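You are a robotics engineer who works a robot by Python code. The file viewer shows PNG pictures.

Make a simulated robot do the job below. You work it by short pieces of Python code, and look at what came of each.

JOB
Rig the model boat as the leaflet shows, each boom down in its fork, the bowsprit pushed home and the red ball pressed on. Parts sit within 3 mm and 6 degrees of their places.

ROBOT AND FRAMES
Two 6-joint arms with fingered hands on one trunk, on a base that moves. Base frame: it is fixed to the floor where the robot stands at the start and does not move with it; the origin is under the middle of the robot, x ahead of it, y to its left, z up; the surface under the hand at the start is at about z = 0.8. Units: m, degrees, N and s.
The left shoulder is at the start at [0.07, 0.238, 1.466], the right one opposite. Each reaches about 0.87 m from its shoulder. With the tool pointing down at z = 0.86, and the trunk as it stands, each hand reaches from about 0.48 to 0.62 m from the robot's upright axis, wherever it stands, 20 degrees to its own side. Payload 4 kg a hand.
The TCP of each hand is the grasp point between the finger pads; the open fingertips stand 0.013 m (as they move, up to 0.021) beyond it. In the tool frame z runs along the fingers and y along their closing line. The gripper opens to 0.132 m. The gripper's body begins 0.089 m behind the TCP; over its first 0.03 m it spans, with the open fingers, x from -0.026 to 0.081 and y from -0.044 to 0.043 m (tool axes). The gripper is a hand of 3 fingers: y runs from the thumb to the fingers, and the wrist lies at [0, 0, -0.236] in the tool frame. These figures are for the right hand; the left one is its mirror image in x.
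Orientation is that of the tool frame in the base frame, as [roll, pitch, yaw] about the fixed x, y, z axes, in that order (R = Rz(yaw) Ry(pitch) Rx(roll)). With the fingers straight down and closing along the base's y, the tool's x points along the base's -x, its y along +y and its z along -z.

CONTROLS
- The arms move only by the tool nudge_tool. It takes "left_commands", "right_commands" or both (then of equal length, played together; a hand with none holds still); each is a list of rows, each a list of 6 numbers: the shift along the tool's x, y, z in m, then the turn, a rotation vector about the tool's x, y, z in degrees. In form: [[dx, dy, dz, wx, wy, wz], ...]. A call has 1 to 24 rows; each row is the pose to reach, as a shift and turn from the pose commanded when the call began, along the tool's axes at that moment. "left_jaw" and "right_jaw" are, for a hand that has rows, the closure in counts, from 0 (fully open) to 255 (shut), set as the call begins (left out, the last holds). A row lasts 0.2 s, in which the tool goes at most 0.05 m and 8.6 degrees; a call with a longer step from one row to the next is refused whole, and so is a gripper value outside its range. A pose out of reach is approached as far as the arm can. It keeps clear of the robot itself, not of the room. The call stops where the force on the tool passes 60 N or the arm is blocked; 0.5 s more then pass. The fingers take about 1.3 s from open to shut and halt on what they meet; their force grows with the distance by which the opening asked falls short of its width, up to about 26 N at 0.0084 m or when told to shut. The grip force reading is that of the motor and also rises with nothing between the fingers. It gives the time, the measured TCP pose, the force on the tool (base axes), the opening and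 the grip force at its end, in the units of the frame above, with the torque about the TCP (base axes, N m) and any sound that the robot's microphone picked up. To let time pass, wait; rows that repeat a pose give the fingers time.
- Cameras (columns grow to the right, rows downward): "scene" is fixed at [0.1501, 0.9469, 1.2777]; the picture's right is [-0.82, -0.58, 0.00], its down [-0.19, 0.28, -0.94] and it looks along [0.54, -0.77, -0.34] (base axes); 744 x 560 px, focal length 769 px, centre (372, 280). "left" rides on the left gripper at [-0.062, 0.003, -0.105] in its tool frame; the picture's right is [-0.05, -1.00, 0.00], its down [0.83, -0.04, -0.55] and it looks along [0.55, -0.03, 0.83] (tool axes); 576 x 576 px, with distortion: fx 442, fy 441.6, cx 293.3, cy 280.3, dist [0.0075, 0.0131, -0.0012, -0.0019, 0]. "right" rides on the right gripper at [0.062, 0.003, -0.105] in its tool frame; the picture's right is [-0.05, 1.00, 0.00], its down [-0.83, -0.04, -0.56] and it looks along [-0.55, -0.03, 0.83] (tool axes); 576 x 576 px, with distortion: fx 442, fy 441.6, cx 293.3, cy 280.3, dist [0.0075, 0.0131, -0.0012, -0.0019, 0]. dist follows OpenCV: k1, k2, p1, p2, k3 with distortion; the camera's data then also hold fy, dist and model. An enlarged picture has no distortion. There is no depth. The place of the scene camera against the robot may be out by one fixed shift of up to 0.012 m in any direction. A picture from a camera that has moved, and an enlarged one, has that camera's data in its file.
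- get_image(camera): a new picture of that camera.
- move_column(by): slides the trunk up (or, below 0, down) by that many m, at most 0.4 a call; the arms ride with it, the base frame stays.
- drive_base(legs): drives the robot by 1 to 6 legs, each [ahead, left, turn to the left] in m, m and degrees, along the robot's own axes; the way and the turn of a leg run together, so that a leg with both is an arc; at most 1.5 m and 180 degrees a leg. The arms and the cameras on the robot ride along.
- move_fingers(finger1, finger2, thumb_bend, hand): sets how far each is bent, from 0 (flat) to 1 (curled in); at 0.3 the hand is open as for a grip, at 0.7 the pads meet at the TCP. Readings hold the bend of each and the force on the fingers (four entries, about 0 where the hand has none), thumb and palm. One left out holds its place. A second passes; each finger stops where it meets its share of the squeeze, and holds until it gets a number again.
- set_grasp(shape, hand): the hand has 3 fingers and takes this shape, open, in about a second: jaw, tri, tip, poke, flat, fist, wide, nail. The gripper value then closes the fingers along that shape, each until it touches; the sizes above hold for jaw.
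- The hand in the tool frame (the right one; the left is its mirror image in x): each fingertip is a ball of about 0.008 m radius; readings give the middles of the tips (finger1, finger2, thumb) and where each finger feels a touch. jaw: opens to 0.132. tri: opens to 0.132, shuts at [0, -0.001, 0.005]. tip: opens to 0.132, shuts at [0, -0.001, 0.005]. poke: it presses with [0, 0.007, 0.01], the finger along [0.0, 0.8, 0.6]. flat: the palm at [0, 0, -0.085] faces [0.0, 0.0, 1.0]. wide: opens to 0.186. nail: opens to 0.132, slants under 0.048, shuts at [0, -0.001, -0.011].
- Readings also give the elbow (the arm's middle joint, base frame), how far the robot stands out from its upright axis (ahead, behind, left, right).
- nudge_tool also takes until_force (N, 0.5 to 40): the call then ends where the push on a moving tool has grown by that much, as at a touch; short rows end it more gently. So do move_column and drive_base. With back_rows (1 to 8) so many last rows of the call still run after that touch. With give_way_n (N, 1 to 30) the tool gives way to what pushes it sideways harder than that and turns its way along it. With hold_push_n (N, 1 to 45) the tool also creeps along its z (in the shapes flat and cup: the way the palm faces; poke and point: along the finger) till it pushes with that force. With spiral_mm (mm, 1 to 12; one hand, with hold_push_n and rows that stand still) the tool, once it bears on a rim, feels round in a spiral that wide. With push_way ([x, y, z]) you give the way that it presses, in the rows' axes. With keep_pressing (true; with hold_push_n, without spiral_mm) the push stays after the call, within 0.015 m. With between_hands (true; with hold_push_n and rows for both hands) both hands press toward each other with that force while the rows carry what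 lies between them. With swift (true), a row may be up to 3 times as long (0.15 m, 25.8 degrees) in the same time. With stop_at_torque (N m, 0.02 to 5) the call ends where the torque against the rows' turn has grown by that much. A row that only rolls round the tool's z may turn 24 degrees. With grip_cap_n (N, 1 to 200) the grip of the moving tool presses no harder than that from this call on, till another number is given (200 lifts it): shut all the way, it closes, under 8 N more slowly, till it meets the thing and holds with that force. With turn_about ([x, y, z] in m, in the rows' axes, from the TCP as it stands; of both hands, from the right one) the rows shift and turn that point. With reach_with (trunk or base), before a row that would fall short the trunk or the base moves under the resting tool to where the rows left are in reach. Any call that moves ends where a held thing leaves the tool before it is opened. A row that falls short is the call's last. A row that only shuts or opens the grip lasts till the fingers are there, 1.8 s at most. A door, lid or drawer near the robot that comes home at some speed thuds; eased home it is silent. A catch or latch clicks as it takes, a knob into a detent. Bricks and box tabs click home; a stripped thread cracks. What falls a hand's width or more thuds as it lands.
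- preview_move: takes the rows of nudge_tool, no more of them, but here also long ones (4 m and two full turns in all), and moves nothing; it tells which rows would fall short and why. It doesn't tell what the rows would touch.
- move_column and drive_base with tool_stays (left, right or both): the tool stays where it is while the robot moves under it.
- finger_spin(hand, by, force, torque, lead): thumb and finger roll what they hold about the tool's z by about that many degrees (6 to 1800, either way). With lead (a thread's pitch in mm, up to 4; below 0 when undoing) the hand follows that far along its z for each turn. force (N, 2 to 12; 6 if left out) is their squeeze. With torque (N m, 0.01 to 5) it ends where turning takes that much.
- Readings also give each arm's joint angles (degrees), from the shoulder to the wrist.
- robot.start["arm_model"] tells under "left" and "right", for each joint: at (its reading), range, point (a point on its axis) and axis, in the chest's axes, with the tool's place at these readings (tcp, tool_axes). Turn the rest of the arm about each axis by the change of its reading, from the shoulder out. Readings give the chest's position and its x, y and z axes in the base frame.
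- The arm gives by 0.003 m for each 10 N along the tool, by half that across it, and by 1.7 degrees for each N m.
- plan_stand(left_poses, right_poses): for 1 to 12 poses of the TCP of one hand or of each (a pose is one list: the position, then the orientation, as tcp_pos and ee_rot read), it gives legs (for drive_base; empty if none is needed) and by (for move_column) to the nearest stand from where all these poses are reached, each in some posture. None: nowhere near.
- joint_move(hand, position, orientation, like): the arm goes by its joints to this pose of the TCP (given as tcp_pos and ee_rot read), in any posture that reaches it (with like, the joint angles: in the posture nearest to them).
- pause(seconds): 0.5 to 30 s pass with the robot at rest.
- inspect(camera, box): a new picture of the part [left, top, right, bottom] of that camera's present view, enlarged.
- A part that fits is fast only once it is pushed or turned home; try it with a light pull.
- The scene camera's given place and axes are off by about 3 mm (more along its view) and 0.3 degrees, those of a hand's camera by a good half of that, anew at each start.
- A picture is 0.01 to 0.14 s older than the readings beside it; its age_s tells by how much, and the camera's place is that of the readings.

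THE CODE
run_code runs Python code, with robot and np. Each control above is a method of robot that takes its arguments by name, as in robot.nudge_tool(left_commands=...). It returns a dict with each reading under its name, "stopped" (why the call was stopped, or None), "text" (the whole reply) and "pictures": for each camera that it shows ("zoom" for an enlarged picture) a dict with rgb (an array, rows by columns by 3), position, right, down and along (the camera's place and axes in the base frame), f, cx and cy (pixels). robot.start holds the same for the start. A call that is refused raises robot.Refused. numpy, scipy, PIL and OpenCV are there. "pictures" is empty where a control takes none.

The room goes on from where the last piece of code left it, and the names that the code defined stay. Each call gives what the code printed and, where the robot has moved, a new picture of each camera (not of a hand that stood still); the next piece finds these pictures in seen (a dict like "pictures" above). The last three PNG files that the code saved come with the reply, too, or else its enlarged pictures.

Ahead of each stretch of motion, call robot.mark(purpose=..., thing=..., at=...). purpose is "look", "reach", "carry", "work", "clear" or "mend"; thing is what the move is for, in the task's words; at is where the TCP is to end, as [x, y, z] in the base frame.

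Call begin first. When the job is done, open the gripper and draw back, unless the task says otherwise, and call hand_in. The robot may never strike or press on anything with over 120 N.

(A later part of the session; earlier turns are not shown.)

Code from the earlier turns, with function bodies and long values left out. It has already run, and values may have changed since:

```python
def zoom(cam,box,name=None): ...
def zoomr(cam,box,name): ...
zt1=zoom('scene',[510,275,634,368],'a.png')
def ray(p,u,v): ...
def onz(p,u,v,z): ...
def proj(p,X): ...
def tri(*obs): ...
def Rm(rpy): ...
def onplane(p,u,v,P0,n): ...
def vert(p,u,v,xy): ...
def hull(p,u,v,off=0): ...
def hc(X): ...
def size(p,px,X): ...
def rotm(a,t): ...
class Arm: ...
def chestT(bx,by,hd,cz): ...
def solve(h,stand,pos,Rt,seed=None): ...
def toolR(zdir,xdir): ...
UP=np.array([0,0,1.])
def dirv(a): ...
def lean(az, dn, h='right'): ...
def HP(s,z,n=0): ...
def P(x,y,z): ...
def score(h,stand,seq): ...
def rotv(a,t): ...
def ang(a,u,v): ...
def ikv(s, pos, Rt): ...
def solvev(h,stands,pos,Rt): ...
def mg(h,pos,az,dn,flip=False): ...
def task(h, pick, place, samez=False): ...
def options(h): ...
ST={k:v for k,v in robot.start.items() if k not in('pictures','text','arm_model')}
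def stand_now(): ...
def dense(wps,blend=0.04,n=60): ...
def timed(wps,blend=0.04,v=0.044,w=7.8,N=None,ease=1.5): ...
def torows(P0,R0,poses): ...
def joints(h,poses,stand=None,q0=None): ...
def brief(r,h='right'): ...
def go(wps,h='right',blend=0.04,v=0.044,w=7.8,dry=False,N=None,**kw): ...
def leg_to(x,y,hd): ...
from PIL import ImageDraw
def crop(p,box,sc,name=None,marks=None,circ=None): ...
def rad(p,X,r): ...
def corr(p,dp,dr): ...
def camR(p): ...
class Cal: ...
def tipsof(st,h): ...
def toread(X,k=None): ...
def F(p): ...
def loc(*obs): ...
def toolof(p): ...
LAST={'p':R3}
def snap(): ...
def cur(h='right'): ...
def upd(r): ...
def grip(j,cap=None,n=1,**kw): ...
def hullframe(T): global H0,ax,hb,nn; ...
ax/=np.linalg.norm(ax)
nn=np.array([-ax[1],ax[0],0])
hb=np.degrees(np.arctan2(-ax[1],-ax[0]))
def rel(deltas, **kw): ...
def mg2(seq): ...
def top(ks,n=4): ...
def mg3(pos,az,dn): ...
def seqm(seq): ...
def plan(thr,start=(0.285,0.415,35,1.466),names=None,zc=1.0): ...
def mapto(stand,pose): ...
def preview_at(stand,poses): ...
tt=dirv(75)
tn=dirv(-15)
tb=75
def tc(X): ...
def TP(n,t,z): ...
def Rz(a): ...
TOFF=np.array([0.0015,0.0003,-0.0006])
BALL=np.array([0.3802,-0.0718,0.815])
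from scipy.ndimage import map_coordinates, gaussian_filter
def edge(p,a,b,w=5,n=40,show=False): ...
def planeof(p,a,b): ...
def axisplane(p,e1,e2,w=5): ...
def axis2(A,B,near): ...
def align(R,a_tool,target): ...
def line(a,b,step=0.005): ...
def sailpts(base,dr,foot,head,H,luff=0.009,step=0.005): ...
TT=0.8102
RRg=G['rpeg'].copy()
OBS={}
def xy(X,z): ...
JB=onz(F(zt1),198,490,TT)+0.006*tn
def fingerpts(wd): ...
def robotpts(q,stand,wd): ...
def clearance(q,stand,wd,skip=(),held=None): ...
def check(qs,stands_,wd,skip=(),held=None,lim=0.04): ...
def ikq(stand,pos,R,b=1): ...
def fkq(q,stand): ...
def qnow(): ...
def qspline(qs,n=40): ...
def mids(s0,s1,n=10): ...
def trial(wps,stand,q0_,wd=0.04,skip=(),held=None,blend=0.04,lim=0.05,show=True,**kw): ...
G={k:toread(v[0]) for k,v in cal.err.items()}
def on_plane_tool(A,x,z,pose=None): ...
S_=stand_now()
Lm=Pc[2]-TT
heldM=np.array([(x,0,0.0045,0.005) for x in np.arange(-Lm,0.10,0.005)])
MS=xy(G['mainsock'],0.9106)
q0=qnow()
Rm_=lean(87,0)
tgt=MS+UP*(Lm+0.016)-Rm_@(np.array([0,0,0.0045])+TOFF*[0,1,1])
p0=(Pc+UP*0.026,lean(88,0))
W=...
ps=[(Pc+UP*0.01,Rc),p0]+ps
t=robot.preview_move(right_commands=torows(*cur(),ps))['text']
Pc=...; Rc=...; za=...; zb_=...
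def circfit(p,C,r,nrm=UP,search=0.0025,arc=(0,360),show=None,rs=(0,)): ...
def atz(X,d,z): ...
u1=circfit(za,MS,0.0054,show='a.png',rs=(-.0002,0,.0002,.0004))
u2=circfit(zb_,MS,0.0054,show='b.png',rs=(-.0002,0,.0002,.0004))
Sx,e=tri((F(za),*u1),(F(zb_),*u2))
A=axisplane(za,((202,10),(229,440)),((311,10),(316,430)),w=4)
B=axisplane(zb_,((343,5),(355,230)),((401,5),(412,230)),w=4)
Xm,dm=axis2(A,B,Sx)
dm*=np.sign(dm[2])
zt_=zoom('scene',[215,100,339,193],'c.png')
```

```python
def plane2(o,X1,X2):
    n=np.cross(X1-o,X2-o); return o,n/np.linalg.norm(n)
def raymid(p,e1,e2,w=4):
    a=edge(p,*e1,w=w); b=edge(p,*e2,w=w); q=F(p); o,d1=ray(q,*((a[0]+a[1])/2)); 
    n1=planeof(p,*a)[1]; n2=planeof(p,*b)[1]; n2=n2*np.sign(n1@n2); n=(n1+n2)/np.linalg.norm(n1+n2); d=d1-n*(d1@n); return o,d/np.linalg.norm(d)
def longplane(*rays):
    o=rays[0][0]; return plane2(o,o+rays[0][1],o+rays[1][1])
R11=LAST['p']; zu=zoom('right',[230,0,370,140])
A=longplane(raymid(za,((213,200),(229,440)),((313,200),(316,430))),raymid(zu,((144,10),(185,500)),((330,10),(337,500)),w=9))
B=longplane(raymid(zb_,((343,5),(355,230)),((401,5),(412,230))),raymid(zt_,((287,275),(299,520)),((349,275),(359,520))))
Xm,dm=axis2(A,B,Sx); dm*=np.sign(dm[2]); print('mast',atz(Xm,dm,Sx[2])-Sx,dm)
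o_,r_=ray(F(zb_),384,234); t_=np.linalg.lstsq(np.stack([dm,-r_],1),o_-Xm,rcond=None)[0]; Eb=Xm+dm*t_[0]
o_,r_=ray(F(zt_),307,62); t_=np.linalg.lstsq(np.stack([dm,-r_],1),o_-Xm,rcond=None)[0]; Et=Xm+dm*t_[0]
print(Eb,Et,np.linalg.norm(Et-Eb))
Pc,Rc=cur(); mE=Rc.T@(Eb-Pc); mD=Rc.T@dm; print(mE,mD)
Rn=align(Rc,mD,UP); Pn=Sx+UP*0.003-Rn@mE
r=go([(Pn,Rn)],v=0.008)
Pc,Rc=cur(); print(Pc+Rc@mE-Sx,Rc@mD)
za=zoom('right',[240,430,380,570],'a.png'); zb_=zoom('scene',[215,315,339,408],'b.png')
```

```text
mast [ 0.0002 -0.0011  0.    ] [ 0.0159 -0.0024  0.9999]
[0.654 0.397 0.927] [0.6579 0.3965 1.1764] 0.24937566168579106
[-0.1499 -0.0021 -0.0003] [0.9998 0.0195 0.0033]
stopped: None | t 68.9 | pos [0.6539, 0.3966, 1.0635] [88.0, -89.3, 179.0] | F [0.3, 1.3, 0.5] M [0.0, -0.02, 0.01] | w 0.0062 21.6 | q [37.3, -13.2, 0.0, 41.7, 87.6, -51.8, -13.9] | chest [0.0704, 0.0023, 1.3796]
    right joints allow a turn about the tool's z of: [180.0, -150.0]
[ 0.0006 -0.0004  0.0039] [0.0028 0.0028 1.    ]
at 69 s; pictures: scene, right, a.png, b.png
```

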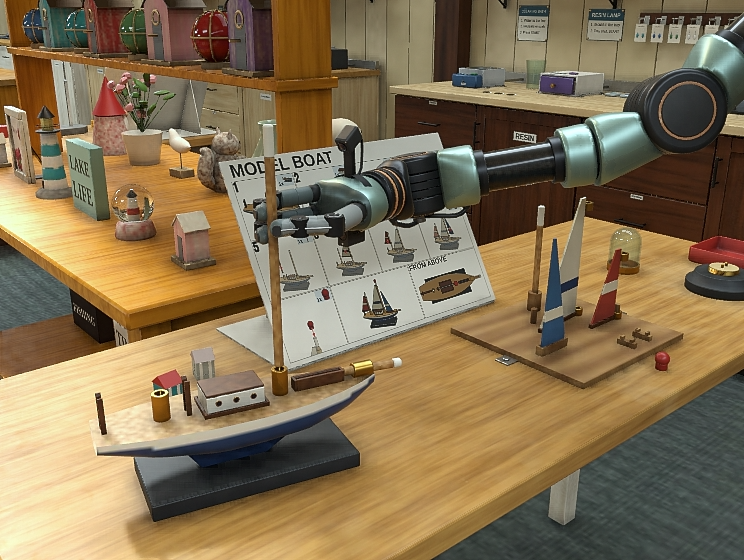

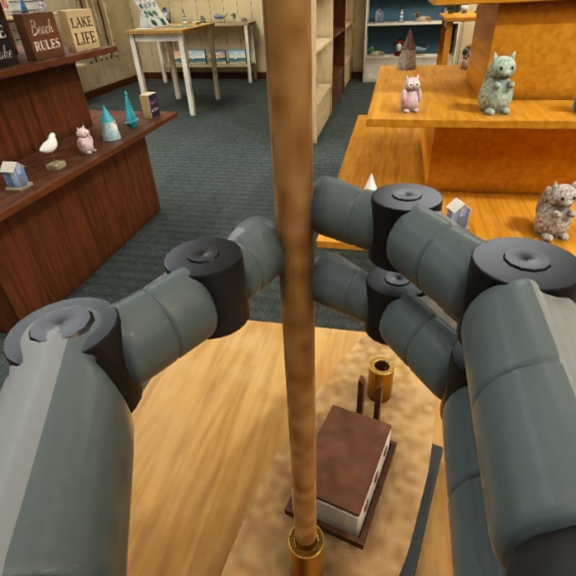

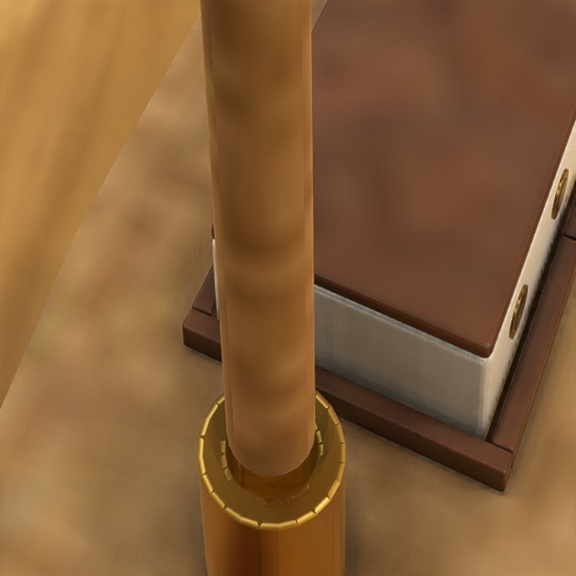

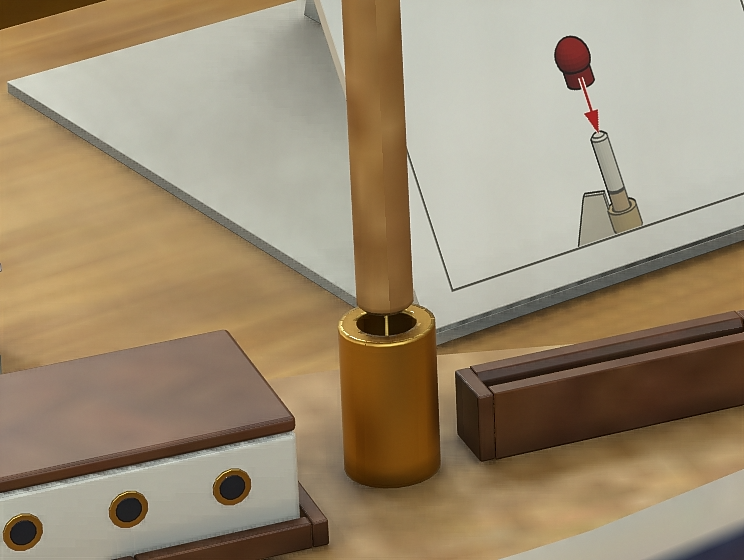

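```python
def offs(planes,sock):
    # planes: axis planes; sock: (picture,u,v) of the mouth centre in each; returns xy offset of the axis from the mouth
    A_=[];b_=[]
    for (o,n,*_),(p,u,v) in zip(planes,sock):
        X=onz(F(p),u,v,Sx[2]); A_.append(n[:2]); b_.append((o-X)@n)
    return np.linalg.solve(np.array(A_),np.array(b_))
u1=circfit(za,Sx,0.0085,arc=(170,370),show='a.png',rs=(-.0002,0,.0002))
A=axisplane(za,((202,10),(229,440)),((311,10),(316,430)),w=4); B=axisplane(zb_,((344,5),(357,295)),((401,5),(413,295)),w=4)
print(offs([A,B],[(za,*u1),(zb_,*u2)])*1000)
```

```text
circ 3.86 [272.5 449.8] -0.0002
edge 0.69 (np.float64(0.75), np.float64(2.0))
edge 0.84 (np.float64(-0.5), np.float64(0.5))
edge 0.92 (np.float64(2.25), np.float64(0.75))
edge 0.92 (np.float64(0.75), np.float64(-0.25))
[-0.0824  0.1962]
at 69 s; pictures: a.png
```

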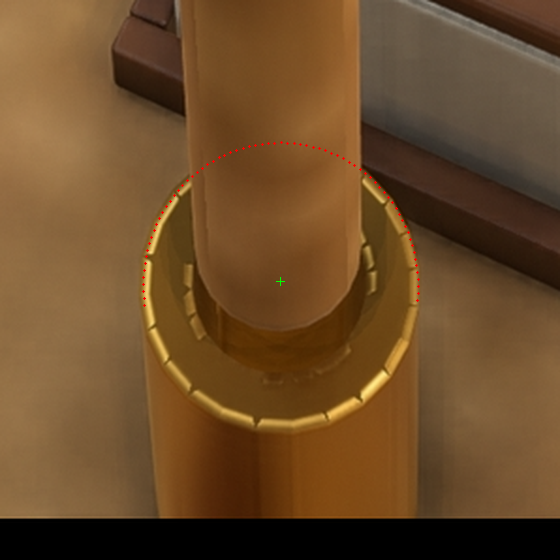

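```python
r=rel([-UP*z for z in (0.002,0.005,0.009,0.014,0.019,0.024,0.028,0.031,0.033,0.035)],until_force=5)
Pc,Rc=cur(); print(Pc+Rc@mE-Sx,Rc@mD,ST['right_finger forces'])
zb_=zoom('scene',[215,315,339,408],'a.png'); zt_=zoom('scene',[215,120,339,213],'b.png')
```

```text
stopped: None | t 71.3 | pos [0.6534, 0.3963, 1.0335] [70.7, -89.0, -163.6] | F [0.5, -0.1, 4.1] M [0.03, -0.01, -0.02] | w 0.0056 21.9 | q [43.4, -12.3, 0.0, 24.6, 98.2, -52.5, -28.2] | chest [0.0701, 0.0014, 1.3804]
    right joints allow a turn about the tool's z of: [200.0, -140.0]
   moved (hull axes) [  0.928   -0.5944 -32.3373]
[-0.0002 -0.0002 -0.0285] [ 0.002  -0.0016  1.    ] [9.0, 10.5, 0.1, 0.0, 18.4, 0.0]
at 71 s; pictures: scene, right, a.png, b.png
```

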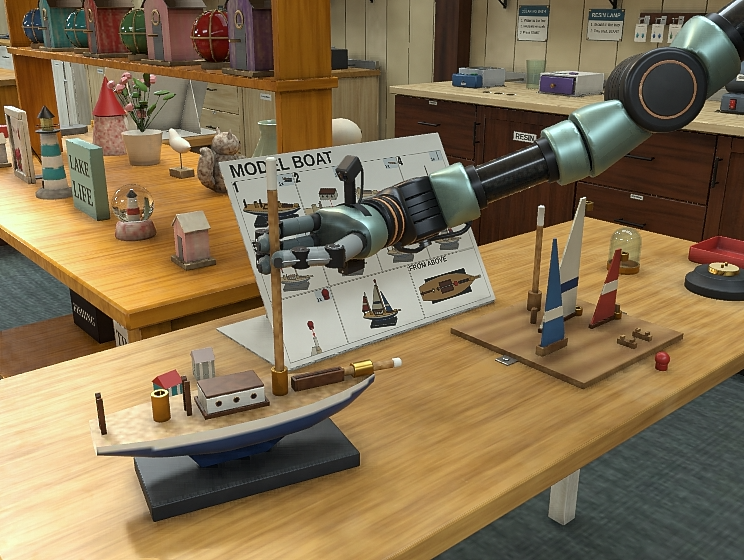

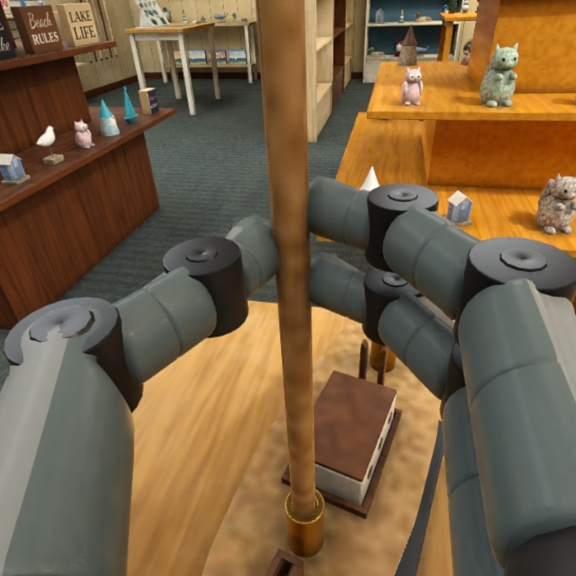

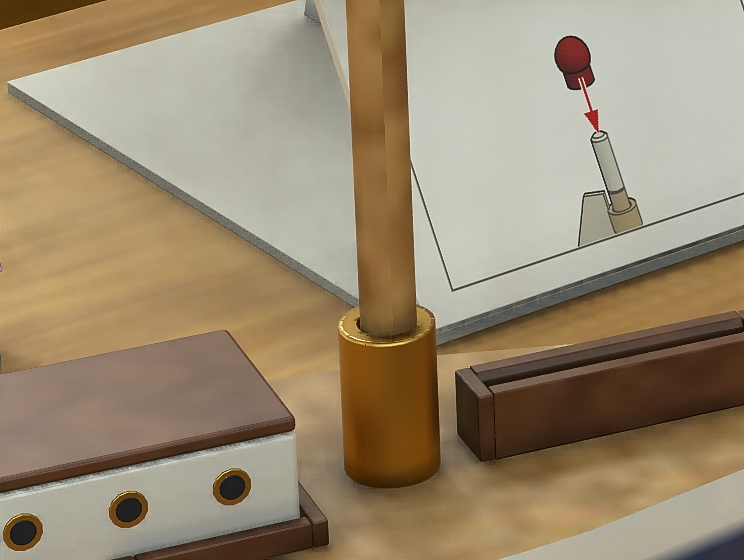

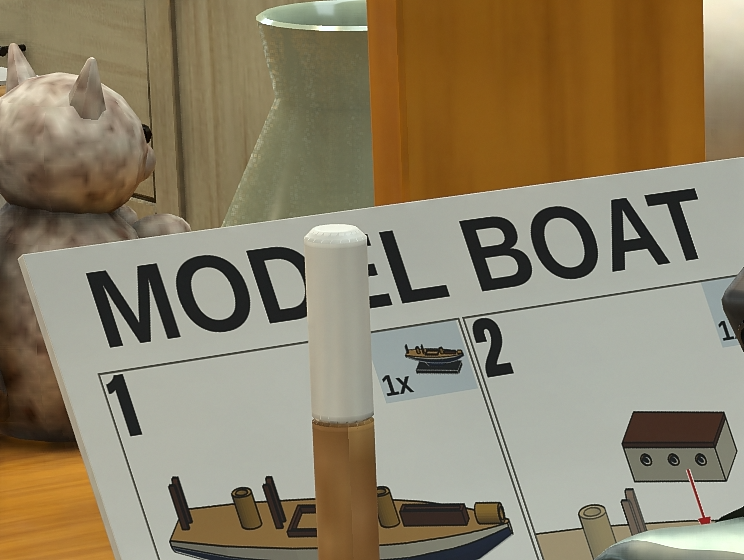

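```python
print('mast top',vert(F(zt_),335,228,Sx))
OBS['main']=(line(xy(Sx,0.883),xy(Sx,1.1325)),0.005)
WR=xy(G['wringL'],TT); wd_=dirv(79.6)
OBS['white']=(sailpts(WR,wd_,0.108,0.021,0.19),0.003); OBS['whiterings']=(np.array([WR+UP*0.005,WR+UP*0.176]),0.01)
ZT=G['miztop']; S_=stand_now(); q0=qnow(); Pc,Rc=cur()
for a in (90,94,98):
    q,m=ikq(S_,xy(ZT,0.948)-0.0045*dirv(a),lean(a,0)); print(a,q.round(0),round(m),{k:round(v*1000) for k,v in clearance(q,S_,0.03).items() if v<0.05})
AZ=94
W=[(Pc-0.05*Rc[:,2]+UP*0.012,Rc),(P(0.675,0.15,1.09),lean(88,0)),(P(0.69,-0.06,1.08),lean(90,0)),(P(0.675,-0.205,1.01),lean(AZ,0)),(P(0.612,-0.208,0.96),lean(AZ,0)),(xy(ZT,0.948)-0.024*dirv(AZ),lean(AZ,0))]
ps,J=trial([cur()]+W,S_,q0,wd=0.034,blend=[0.02,0.06,0.06,0.04,0.02],v=0.042)
print(robot.preview_move(right_commands=torows(*cur(),ps[:24]))['text'].split('\n')[0])
```

```text
mast top [0.6531 0.3979 1.1323]
90 [ -2.  39.  50. 136. -92. -32.] 23 {'miz': 9, 'white': 14, 'whiterings': 25, 'dome': 34}
94 [  3.  38.  44. 132. -98. -32.] 17 {'miz': 9, 'white': 16, 'whiterings': 27, 'dome': 41}
98 [   9.   37.   37.  126. -104.  -33.] 11 {'miz': 9, 'white': 19, 'whiterings': 29}
19 rows; min margin 6.2 max j2 44.0 max dq [ 8.  6. 16.  7.  9. 10.]
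[[  37.  -12.   36.   93.  -53.  -22.   11.]
 [  21.   -2.   68.   89.  -61.   -1.   21.]
 [  12.   21.   81.  108.  -66.    4.   44.]
 [   7.   37.   75.  128.  -73.   -5.   36.]
 [  14.   44.   40.  132. -101.  -23.   14.]
 [   5.   39.   39.  131. -102.  -34.   13.]]
  clearance mm: {'main': (12, 0), 'miz': (18, 18), 'white': (27, 18), 'whiterings': (32, 18), 'dome': (33, 18), 'jib': (40, 2)}
every row is in reach
at 71 s; pictures: scene
```

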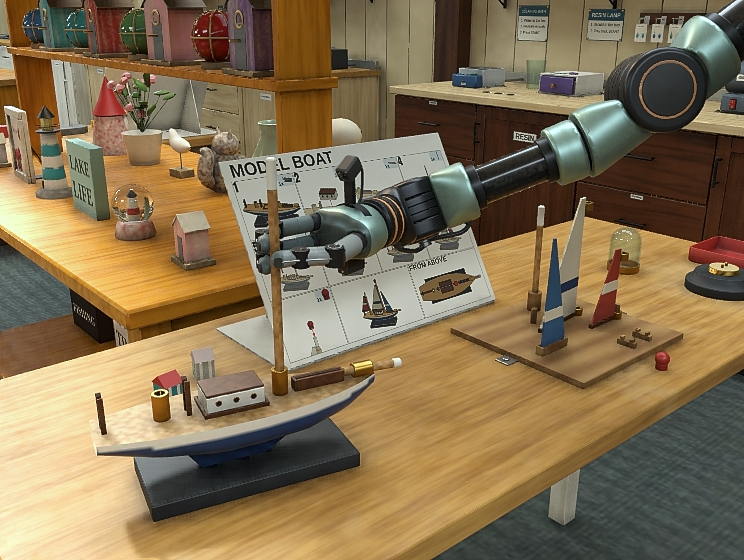

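```python
AZ=91
robot.mark(purpose='clear',thing='main mast',at=(Pc-0.05*Rc[:,2]).tolist())
r=grip(190)
Pc,Rc=cur()
robot.mark(purpose='reach',thing='mizzen mast',at=xy(ZT,0.948).tolist())
W=[(Pc-0.05*Rc[:,2]+UP*0.012,Rc),(P(0.675,0.15,1.09),lean(88,0)),(P(0.69,-0.06,1.08),lean(90,0)),(P(0.675,-0.205,1.01),lean(AZ,0)),(P(0.612,-0.21,0.96),lean(AZ,0)),(xy(ZT,0.948)-0.026*dirv(AZ),lean(AZ,0))]
r=go(W,blend=[0.02,0.06,0.06,0.04,0.02],v=0.042)
Pc,Rc=cur(); R12=LAST['p']
zs_=zoom('scene',[490,170,630,275],'a.png'); zt_=zoom('scene',[215,120,339,213],'b.png')
```

```text
stopped: None | t 73.8 | pos [0.6531, 0.3968, 1.0333] [75.8, -89.0, -169.0] | F [-0.1, -0.1, -0.3] M [-0.02, 0.03, 0.04] | w 0.0338 0.1 | q [42.9, -12.4, 0.0, 25.7, 97.5, -52.3, -27.5] | chest [0.07, 0.0015, 1.3798]
    right joints allow a turn about the tool's z of: [200.0, -140.0]
   fingers [0.0, 0.0, 0.0, 0.0, 0.1, 0.0] [[0.0118, 0.0251, 0.0048], [-0.0123, 0.0244, 0.0054], [-0.0006, -0.0264, 0.0039]] [0.6, 0.6, 0.6]
stopped: None | t 78.7 | pos [0.6013, -0.1792, 0.9475] [-153.8, -89.7, 64.6] | F [0.6, -0.9, 0.4] M [0.03, 0.01, -0.05] | w 0.0337 0.0 | q [0.1, 40.5, 0.0, 44.2, 135.9, -97.1, -33.2] | chest [0.0703, -0.0003, 1.3796]
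    right joints allow a turn about the tool's z of: [200.0, -130.0]
at 79 s; pictures: scene, right, a.png, b.png
```

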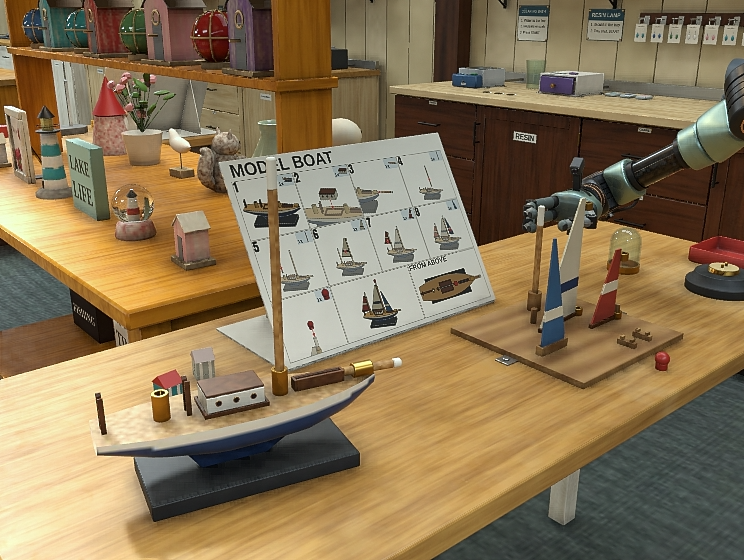

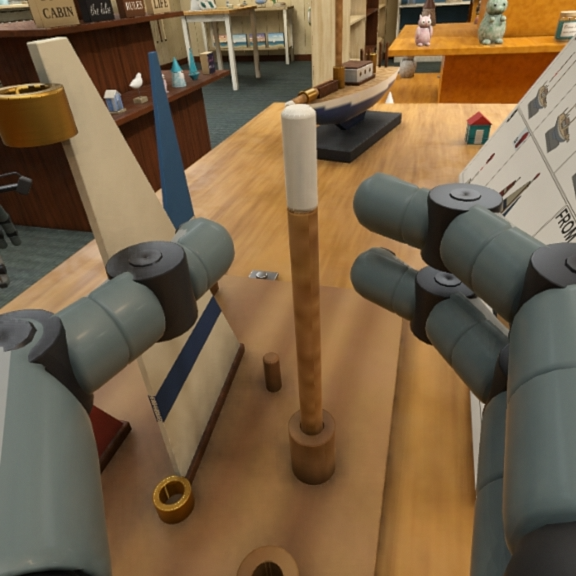

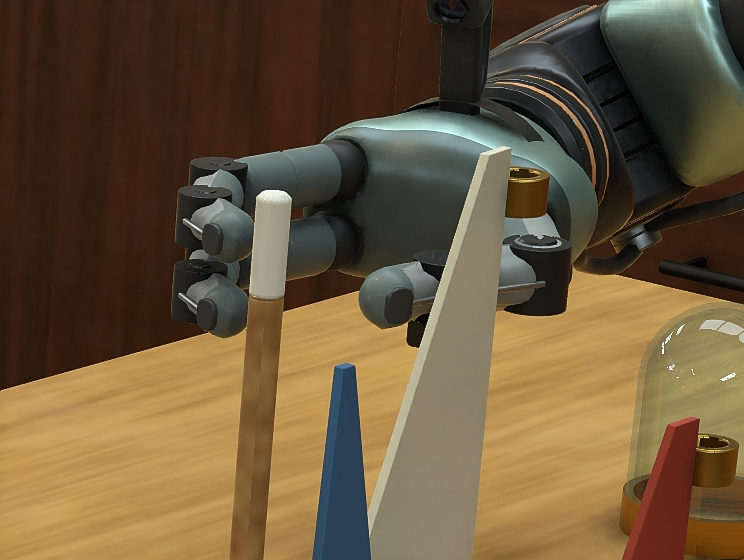

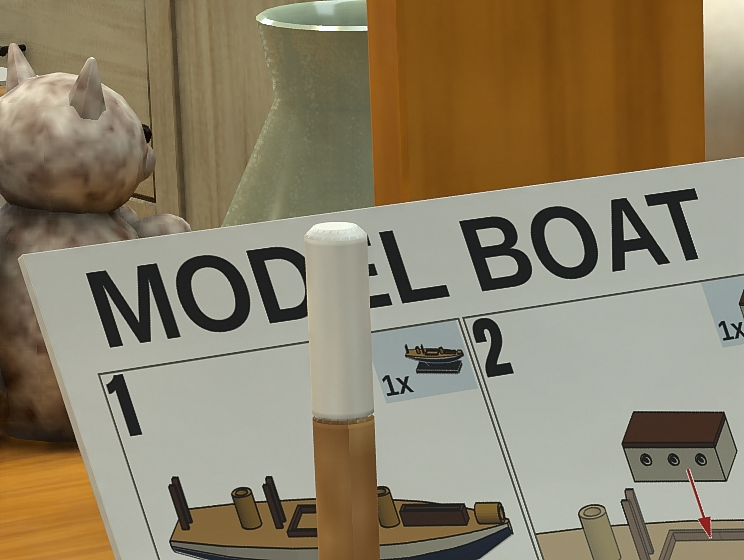

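```python
z12a=zoom('right',[0,20,150,170],'a.png'); z12b=zoom('right',[110,330,310,530],'b.png'); z12j=zoom('right',[120,30,216,126])
A=axisplane(R12,((288,215),(301,420)),((318,215),(323,420)),w=3)
Bm=axisplane(zs_,((250,305),(232,550)),((282,305),(264,550)),w=4)
Xm,dm=axis2(A,Bm,Pc); print(Xm,dm,ZT,Rc.T@(Xm-Pc)-TOFF)
d=Rc.T@(Xm-Pc)-TOFF-np.array([0,0,0.004]); d[0]=0
r=go([(Pc+Rc@d,Rc)],v=0.012)
Pc,Rc=cur(); e=Rc.T@(Xm-Pc)-TOFF; print(e)
if abs(e[1])<0.0025 and abs(e[2]-0.004)<0.002:
    r=grip(255,20)
```

```text
edge 0.87 (np.float64(0.25), np.float64(0.0))
edge 0.82 (np.float64(0.25), np.float64(0.75))
edge 0.88 (np.float64(1.75), np.float64(1.75))
edge 0.89 (np.float64(-1.25), np.float64(-0.25))
[ 0.6035 -0.1502  0.947 ] [-0.0013 -0.0028 -1.    ] [ 0.604  -0.1507  0.9804] [-0.0015  0.0025  0.0281]
stopped: None | t 79.9 | pos [0.6022, -0.1547, 0.9479] [-153.5, -89.7, 64.4] | F [-0.5, 0.4, -0.5] M [0.04, 0.04, 0.02] | w 0.0337 0.0 | q [-0.4, 39.0, 0.0, 48.5, 135.2, -93.4, -31.4] | chest [0.0703, -0.0002, 1.3796]
    right joints allow a turn about the tool's z of: [200.0, -140.0]
[-0.0016  0.0003  0.0035]
stopped: None | t 81.6 | pos [0.6022, -0.155, 0.9481] [-154.1, -89.7, 64.7] | F [0.8, 0.0, -0.2] M [-0.01, -0.01, 0.02] | w 0.0046 20.5 | q [-0.4, 39.0, 0.0, 48.5, 135.2, -93.4, -31.4] | chest [0.0702, -0.0002, 1.3796]
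    right joints allow a turn about the tool's z of: [200.0, -140.0]
   fingers [4.3, 5.0, 0.0, 0.1, 9.7, 0.1] [[0.0125, 0.0105, 0.0052], [-0.0121, 0.0106, 0.0068], [-0.0005, -0.0108, 0.0038]] [0.69, 0.69, 0.68]
at 82 s; pictures: scene, right, a.png, b.png
```

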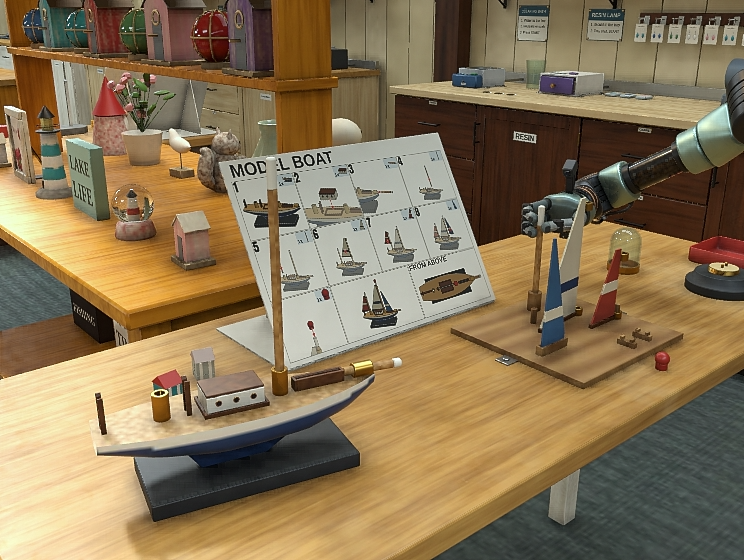

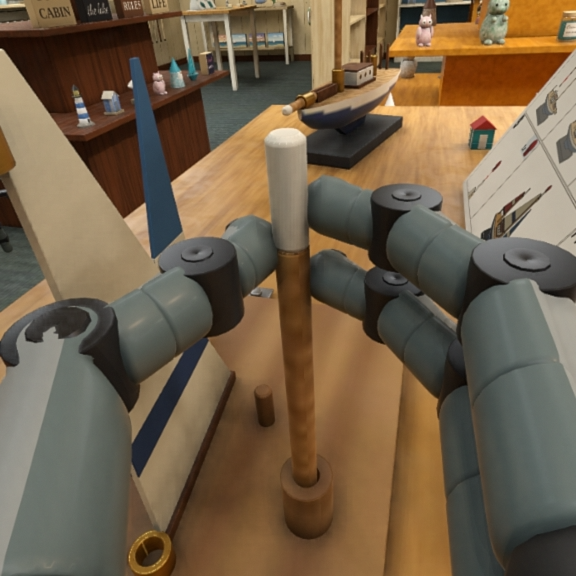

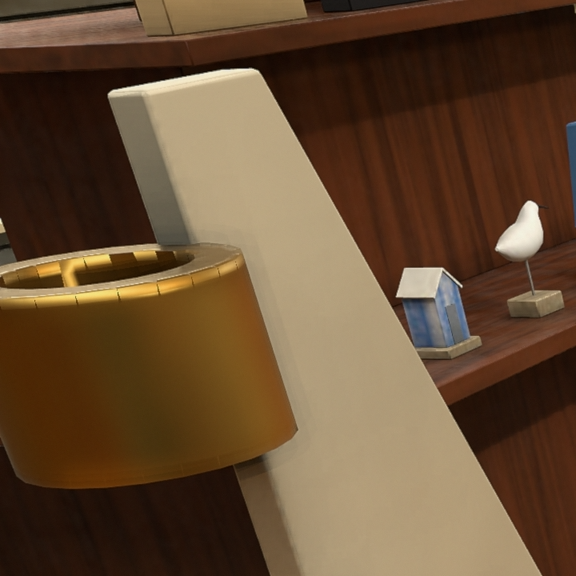

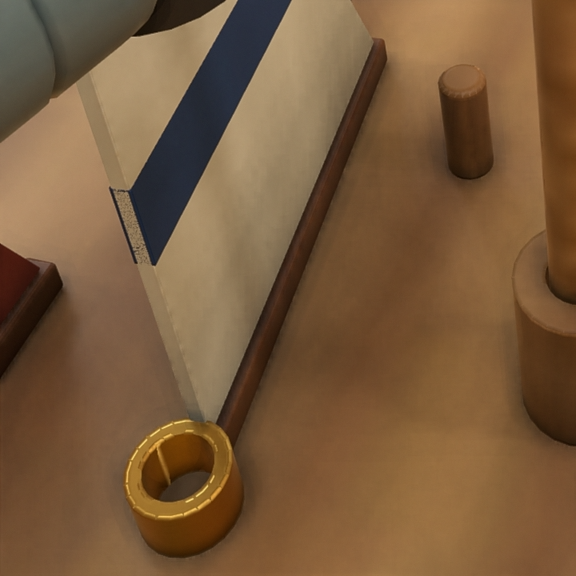

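```python
bases=np.array([(bx,by,hd) for bx in np.arange(-0.12,0.25,0.03) for by in np.arange(0.0,0.44,0.04) for hd in range(-10,51,5) if bx*tn[0]+by*tn[1]<0.2])
czs=np.array([1.30,1.38,1.466])
stands=np.array([(*b,c) for b in bases for c in czs]); cache={}
def mg3(pos,az,dn):
    key=(tuple(np.round(pos,3)),round(az),dn)
    if key not in cache:
        q,m=solvev('right',stands,pos,lean(az,dn)); q=q[:2]; m=m[:2]
        body=q[...,1]+np.interp(q[...,0],[-15,35,70],[9,14,18])+6
        cache[key]=np.where((m==-99)|(q[...,3]<-40),-99,np.minimum.reduce([m,70-q[...,1],q[...,2]-20,np.abs(q[...,4])-10,body]))
    return cache[key]
H0=G['mainsock']-0.04*ax
K={}
K['mizplace']=[[(HP(-0.0843,1.07),a,0),(HP(-0.0843,1.015),a,0),(HP(-0.0843,1.015)-0.05*dirv(a),a,0)] for a in (102,110)]
K['whitepick']=[[(WR+UP*0.125+wd_*0.028,79.6,20),(WR+UP*0.15-wd_*0.04,79.6,20),(WR+UP*0.22+wd_*0.028+0.03*tn,79.6,20)]]
K['whiteplace']=[[(HP(0.012,1.275),hb,20),(HP(0.012,1.035),hb,20),(HP(0.09,1.06),hb,20)]]
K['redpick']=[[(RRg+UP*0.062+tt*0.026,tb,68),(RRg+UP*0.15,tb,68)]]
K['redplace']=[[(HP(-0.11,1.13),hb,68),(HP(-0.11,0.972),hb,68)]]
K['jibpick']=[[(JB+UP*0.08-0.02*tt,tb,dn),(JB+UP*0.14-0.02*tt,tb,dn),(JB+UP*0.11-0.08*tt,tb,dn)] for dn in (25,40)]
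K['jibplace']=[[(HP(0.075,1.0),hb,dn),(HP(0.075,0.963),hb,dn),(HP(0.13,1.0),hb,dn)] for dn in (25,40)]
K['ballpick']=[[(BALL+UP*0.005,a,55),(BALL+UP*0.06,a,55)] for a in (30,60,90)]
K['ballplace']=[[(HP(0.04,1.18),a,55),(HP(0.04,1.14),a,55)] for a in (15,30,45,60)]
MM={k:np.array([seqm(s) for s in v]) for k,v in K.items()}; M={k:v.max(0) for k,v in MM.items()}
plan(10,start=(0.072,0,26,1.38)); plan(14,start=(0.072,0,26,1.38))
```

```text
thr 10 cost 9.1
   mizplace    [ 0.15  0.24 25.    1.38] 18 az 102 [ 29.  -1.  57.  90. -76.  -3.]
   whitepick   [0.12 0.24 5.   1.38] 11 az 80 [ -1.  48.  53. 121. -94. -28.]
   whiteplace  [0.   0.36 5.   1.38] 10 az 61 [ 40. -10.  94.  42. -82.  52.]
   redpick     [0.   0.36 5.   1.38] 11 az 75 [ 17.  48.  46.  68. -82. -16.]
   redplace    [ 0.    0.36 25.    1.38] 18 az 61 [ 58.  -4.  57.  10. -97.  60.]
   jibpick     [-0.06  0.32 10.    1.38] 22 az 75 [ 19.  39.  44.  89. -81. -15.]
   jibplace    [-0.06  0.32 10.    1.38] 20 az 61 [ 26.   0.  67.  57. -58.  23.]
   ballpick    [-0.06  0.32 10.    1.38] 15 az 90 [ -4.  46.  61.  86. -78. -23.]
   ballplace   [-0.06  0.32 10.    1.38] 11 az 60 [ 55. -11.  67.  17. -96.  53.]
thr 14 cost 11.3
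   mizplace    [ 0.15  0.2  30.    1.38] 20 az 102 [ 29.   0.  58.  91. -72.  -3.]
   whitepick   [0.09 0.2  5.   1.38] 16 az 80 [  2.  44.  57. 116. -90. -23.]
   whiteplace  [ 0.    0.36 10.    1.38] 17 az 61 [ 37.  -2.  99.  46. -82.  57.]
   redpick     [0.   0.36 0.   1.38] 21 az 75 [ 28.  40.  41.  57. -85. -18.]
   redplace    [ 0.    0.36 25.    1.38] 18 az 61 [ 58.  -4.  57.  10. -97.  60.]
   jibpick     [-0.12  0.2  20.    1.38] 22 az 75 [ 12.  39.  56.  92. -70.  -3.]
   jibplace    [-0.12  0.2  20.    1.38] 19 az 61 [ 44.  -2.  49.  35. -56.  39.]
   ballpick    [-0.12  0.2  20.    1.38] 15 az 90 [-11.  45.  72.  87. -68.  -8.]
   ballplace   [-0.12  0.2  20.    1.38] 15 az 60 [ 71.  -7.  37.  17. -78.  57.]
at 82 s; pictures: none, as the robot has not moved
```

```python
SC=(0.15,0.22,28,1.38)
Pc,Rc=cur(); S_=stand_now(); q0=qnow(); Lz=Pc[2]-TT
heldZ=np.array([(x,0,0.0035,0.005) for x in np.arange(-Lz,0.035,0.005)])
ZS=xy(G['mizsock'],0.9104)
Rz_=lean(102,0); tgt=ZS+UP*(Lz+0.016)-Rz_@(np.array([0,0,0.0035])+TOFF*[0,1,1])
W1=[(Pc+UP*0.055+0.002*tn,Rc),(P(0.655,-0.10,1.08),lean(95,0))]
ps,J=trial([cur()]+W1,S_,q0,wd=0.01,skip=('miz',),held=heldZ,blend=0.012,v=0.03)
print([(p[0]-Pc).round(3) for p in ps[:4]])
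q1=J[-1,:6]; check([q1]*10,mids(S_,SC),0.01,('miz',),heldZ,0.08)
W2=[fkq(q1,SC),(P(0.745,0.33,1.095),lean(100,0)),(tgt+UP*0.022+0.012*nn,Rz_),(tgt,Rz_)]; print(W2[0][0])
ps2,J2=trial(W2,SC,q1,wd=0.01,skip=('miz',),held=heldZ,blend=[0.06,0.02],v=0.04)
print(robot.preview_move(right_commands=torows(*cur(),ps+[mapto(SC,p) for p in ps2[1::2]+[(tgt-UP*0.045,Rz_)]]))['text'].split('\n')[0])
```

```text
7 rows; min margin 18.9 max j2 48.0 max dq [4. 4. 8. 5. 4. 4.]
[[ -4.  40.  53. 138. -91. -30.  24.]
 [ -8.  44.  62. 142. -87. -28.  22.]
 [-10.  47.  68. 145. -84. -25.  19.]
 [ -8.  48.  70. 144. -83. -21.  20.]
 [ -4.  48.  71. 142. -82. -17.  22.]
 [  1.  47.  72. 140. -83. -11.  24.]]
  clearance mm: {'holders': (-15, 0), 'whiterings': (11, 1), 'table': (13, 0), 'white': (19, 0), 'dome': (43, 0)}
[array([ 0.  , -0.  ,  0.01]), array([ 0.001, -0.   ,  0.037]), array([0.008, 0.005, 0.064]), array([0.021, 0.02 , 0.085])]
  clearance mm: {'leaflet': (52, 9), 'white': (77, 7)}
[0.7363 0.1431 1.0804]
11 rows; min margin 23.3 max j2 45.0 max dq [4. 5. 5. 6. 2. 4.]
[[  2.  45.  73. 138. -82. -10.  26.]
 [  8.  36.  76. 126. -79.  -3.  36.]
 [ 15.  25.  75. 114. -78.   2.  37.]
 [ 21.  14.  71. 103. -77.   3.  37.]
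 [ 27.   5.  64.  94. -76.   1.  28.]
 [ 29.   0.  58.  91. -74.  -4.  23.]]
  clearance mm: {'fittings': (9, 10), 'main': (29, 8), 'hull': (38, 10)}
every row is in reach
at 82 s; pictures: scene
```

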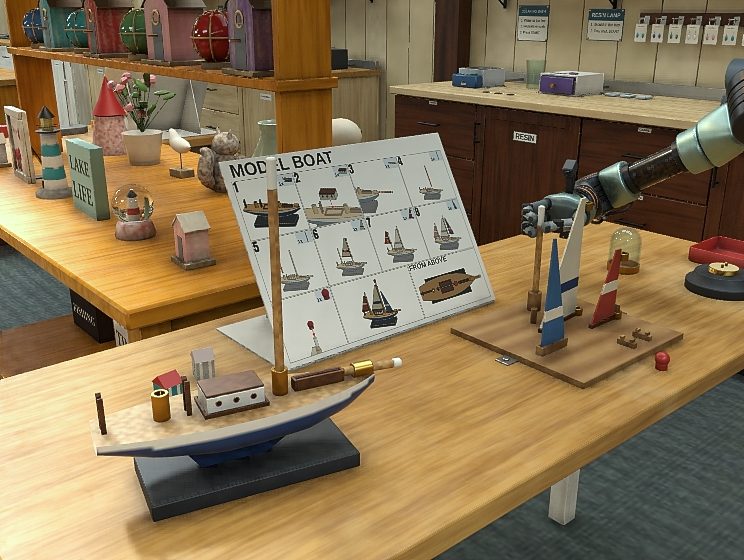

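```python
robot.mark(purpose='carry',thing='mizzen mast',at=(tgt-UP*0.044).tolist())
W1=[(Pc+UP*0.02,lean(97,0)),(Pc+UP*0.055+0.002*tn,lean(98,0)),(P(0.655,-0.10,1.08),lean(97,0))]
ps,J=trial([cur()]+W1,S_,q0,wd=0.01,skip=('miz',),held=heldZ,blend=0.01,v=0.028)
r=go(W1,blend=0.01,v=0.028); print(ST['right_finger forces'])
if not r['stopped'] and ST['right_finger forces'][4]>5:
    STAND=4
    r=upd(robot.drive_base(legs=[leg_to(*SC[:3])])); print(r['stopped'],ST['robot x, y, heading'],cur()[0],ST['right_finger forces'])
```

```text
8 rows; min margin 17.3 max j2 46.0 max dq [3. 3. 6. 3. 3. 3.]
[[ -1.  39.  50. 134. -95. -30.  20.]
 [  0.  41.  52. 134. -98. -27.  17.]
 [ -2.  44.  58. 137. -95. -24.  20.]
 [ -1.  46.  65. 139. -90. -18.  25.]
 [  1.  46.  67. 138. -88. -15.  26.]
 [  3.  46.  70. 138. -86. -11.  26.]]
  clearance mm: {'holders': (-15, 0), 'table': (11, 0), 'whiterings': (16, 1), 'white': (20, 0), 'dome': (45, 0)}
stopped: stopped in row 5 (right hand): the held thing left the tool; the commanded pose is now the measured one | t 83.1 | pos [0.6127, -0.1508, 1.0122] [-29.4, -89.9, -52.5] | F [-0.3, 0.4, -0.3] M [0.03, -0.01, -0.02] | w 0.0001 20.2 | q [0.0, 44.2, 0.0, 57.7, 136.8, -95.5, -22.7] | chest [0.0702, -0.0006, 1.3796]
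    right joints allow a turn about the tool's z of: [190.0, -150.0] / stopped in row 5 (right hand): the held thing left the tool; the commanded pose is now the measured one
[0.0, 0.0, 0.0, 0.0, 0.0, 0.1]
at 83 s; pictures: scene, right
```

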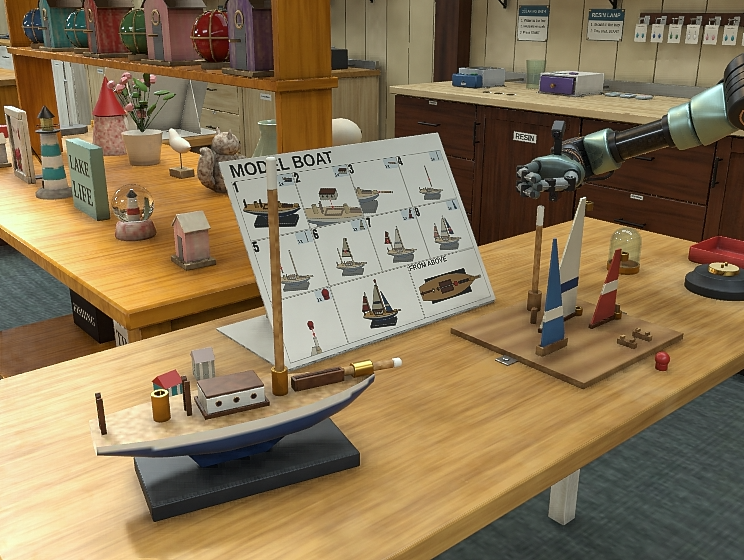

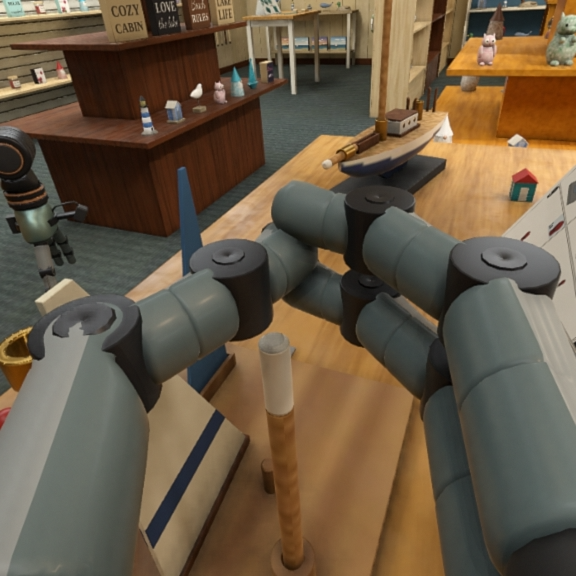

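```python
R13=LAST['p']
zs2_=zoom('scene',[490,170,630,275],'a.png'); zs3_=zoom('scene',[510,275,634,368],'b.png')
z13=zoom('right',[215,320,375,480],'c.png')
print(ST['right_fingertips'],ST['right_bend'])
print(np.abs(zs3_['rgb'].astype(float)-zt1['rgb']).mean())
```

```text
[[0.0121, 0.0041, 0.0013], [-0.0121, 0.0018, 0.0029], [-0.0004, -0.0016, 0.001]] [0.73, 0.73, 0.74]
7.7554931515617
at 83 s; pictures: a.png, b.png, c.png
```

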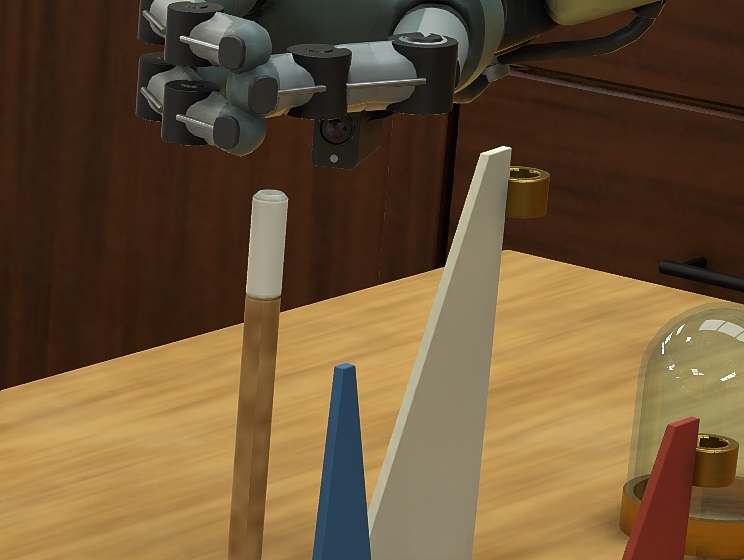

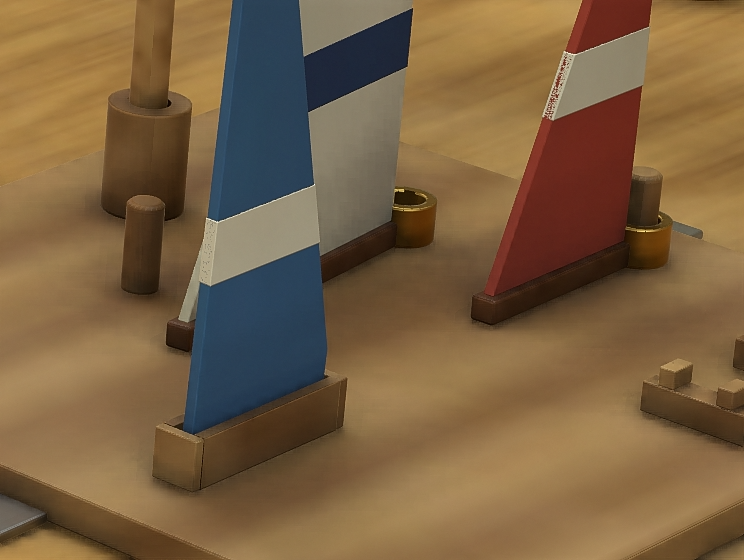

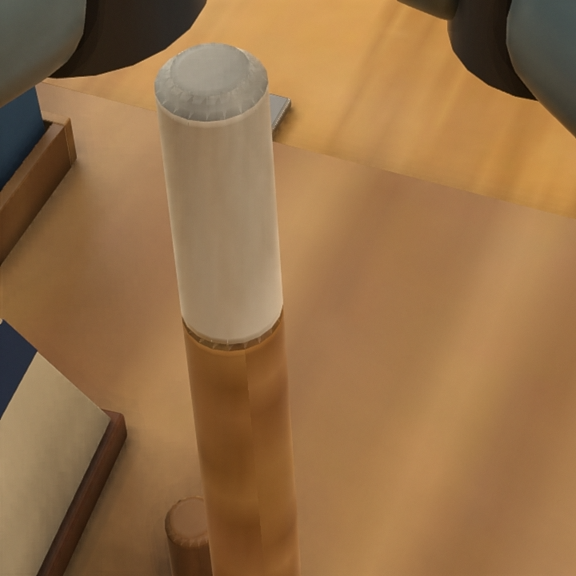

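```python
Pc,Rc=cur(); q0=qnow()
A=axisplane(z13,((184,330),(210,560)),((284,325),(298,560)),w=5)
Bm=axisplane(zs2_,((246,305),(229,550)),((279,305),(261,550)),w=4)
Xm,dm=axis2(A,Bm,Pc); Xg=atz(Xm,dm,0.931); print(Xg,dm,loc((zs2_,270,193),(z13,211,70)))
Rg=lean(98,0); tgt0=Xg-Rg@(TOFF*[0,1,1]+np.array([0,0,0.0015]))
W=[(xy(tgt0,1.0),Rg),(tgt0,Rg)]
ps,J=trial([cur()]+W,S_,q0,wd=0.026,blend=0.005,v=0.025)
```

```text
edge 0.7 (np.float64(0.5), np.float64(-1.25))
edge 0.62 (np.float64(1.0), np.float64(-0.25))
edge 0.89 (np.float64(0.75), np.float64(1.0))
edge 0.9 (np.float64(-1.25), np.float64(-1.0))
[ 0.6051 -0.152   0.931 ] [-0.0064  0.0026 -1.    ] [ 0.6053 -0.151   0.9803]
5 rows; min margin 7.5 max j2 44.0 max dq [ 6.  3. 11.  6.  4.  5.]
[[  -2.   44.   58.  137.  -95.  -24.   20.]
 [  -2.   44.   58.  137.  -95.  -24.   20.]
 [   1.   42.   53.  134.  -98.  -26.   17.]
 [   5.   39.   44.  129. -102.  -30.   13.]
 [  11.   36.   33.  123. -106.  -35.    9.]
 [  15.   35.   27.  120. -108.  -38.    7.]]
  clearance mm: {'miz': (6, 4), 'whiterings': (12, 1), 'white': (20, 4), 'dome': (42, 4)}
at 83 s; pictures: none, as the robot has not moved
```

```python
Rg=lean(94,0); tgt0=Xg-Rg@(TOFF*[0,1,1]+np.array([0,0,0.0015]))
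robot.mark(purpose='mend',thing='mizzen mast',at=tgt0.tolist())
W=[(xy(tgt0,1.005),lean(98,0)),(xy(tgt0,0.965),lean(97,0)),(tgt0,Rg)]
ps=[(Pc,Rc)]*2+timed([cur()]+W,0.004,v=0.02)
r=upd(robot.nudge_tool(right_commands=torows(Pc,Rc,ps),right_jaw=205,until_force=6)); brief(r); print(ST['right_fingertips'])
Pc,Rc=cur(); print(Rc.T@(Xg-Pc)-TOFF)
R14=LAST['p']; zs4_=zoom('scene',[490,170,630,275],'a.png')
```

```text
stopped: None | t 88.0 | pos [0.6029, -0.1524, 0.9326] [-49.1, -89.8, -37.1] | F [-0.6, -0.8, -0.5] M [-0.02, -0.03, -0.01] | w 0.0254 0.1 | q [7.7, 36.4, 0.0, 36.2, 127.9, -100.9, -35.0] | chest [0.0702, -0.0002, 1.3796]
    right joints allow a turn about the tool's z of: [200.0, -130.0]
[[0.0115, 0.0212, 0.0054], [-0.0118, 0.0205, 0.0049], [0.0001, -0.0214, 0.0037]]
[-0.0033  0.0007  0.0004]
at 88 s; pictures: scene, right, a.png
```

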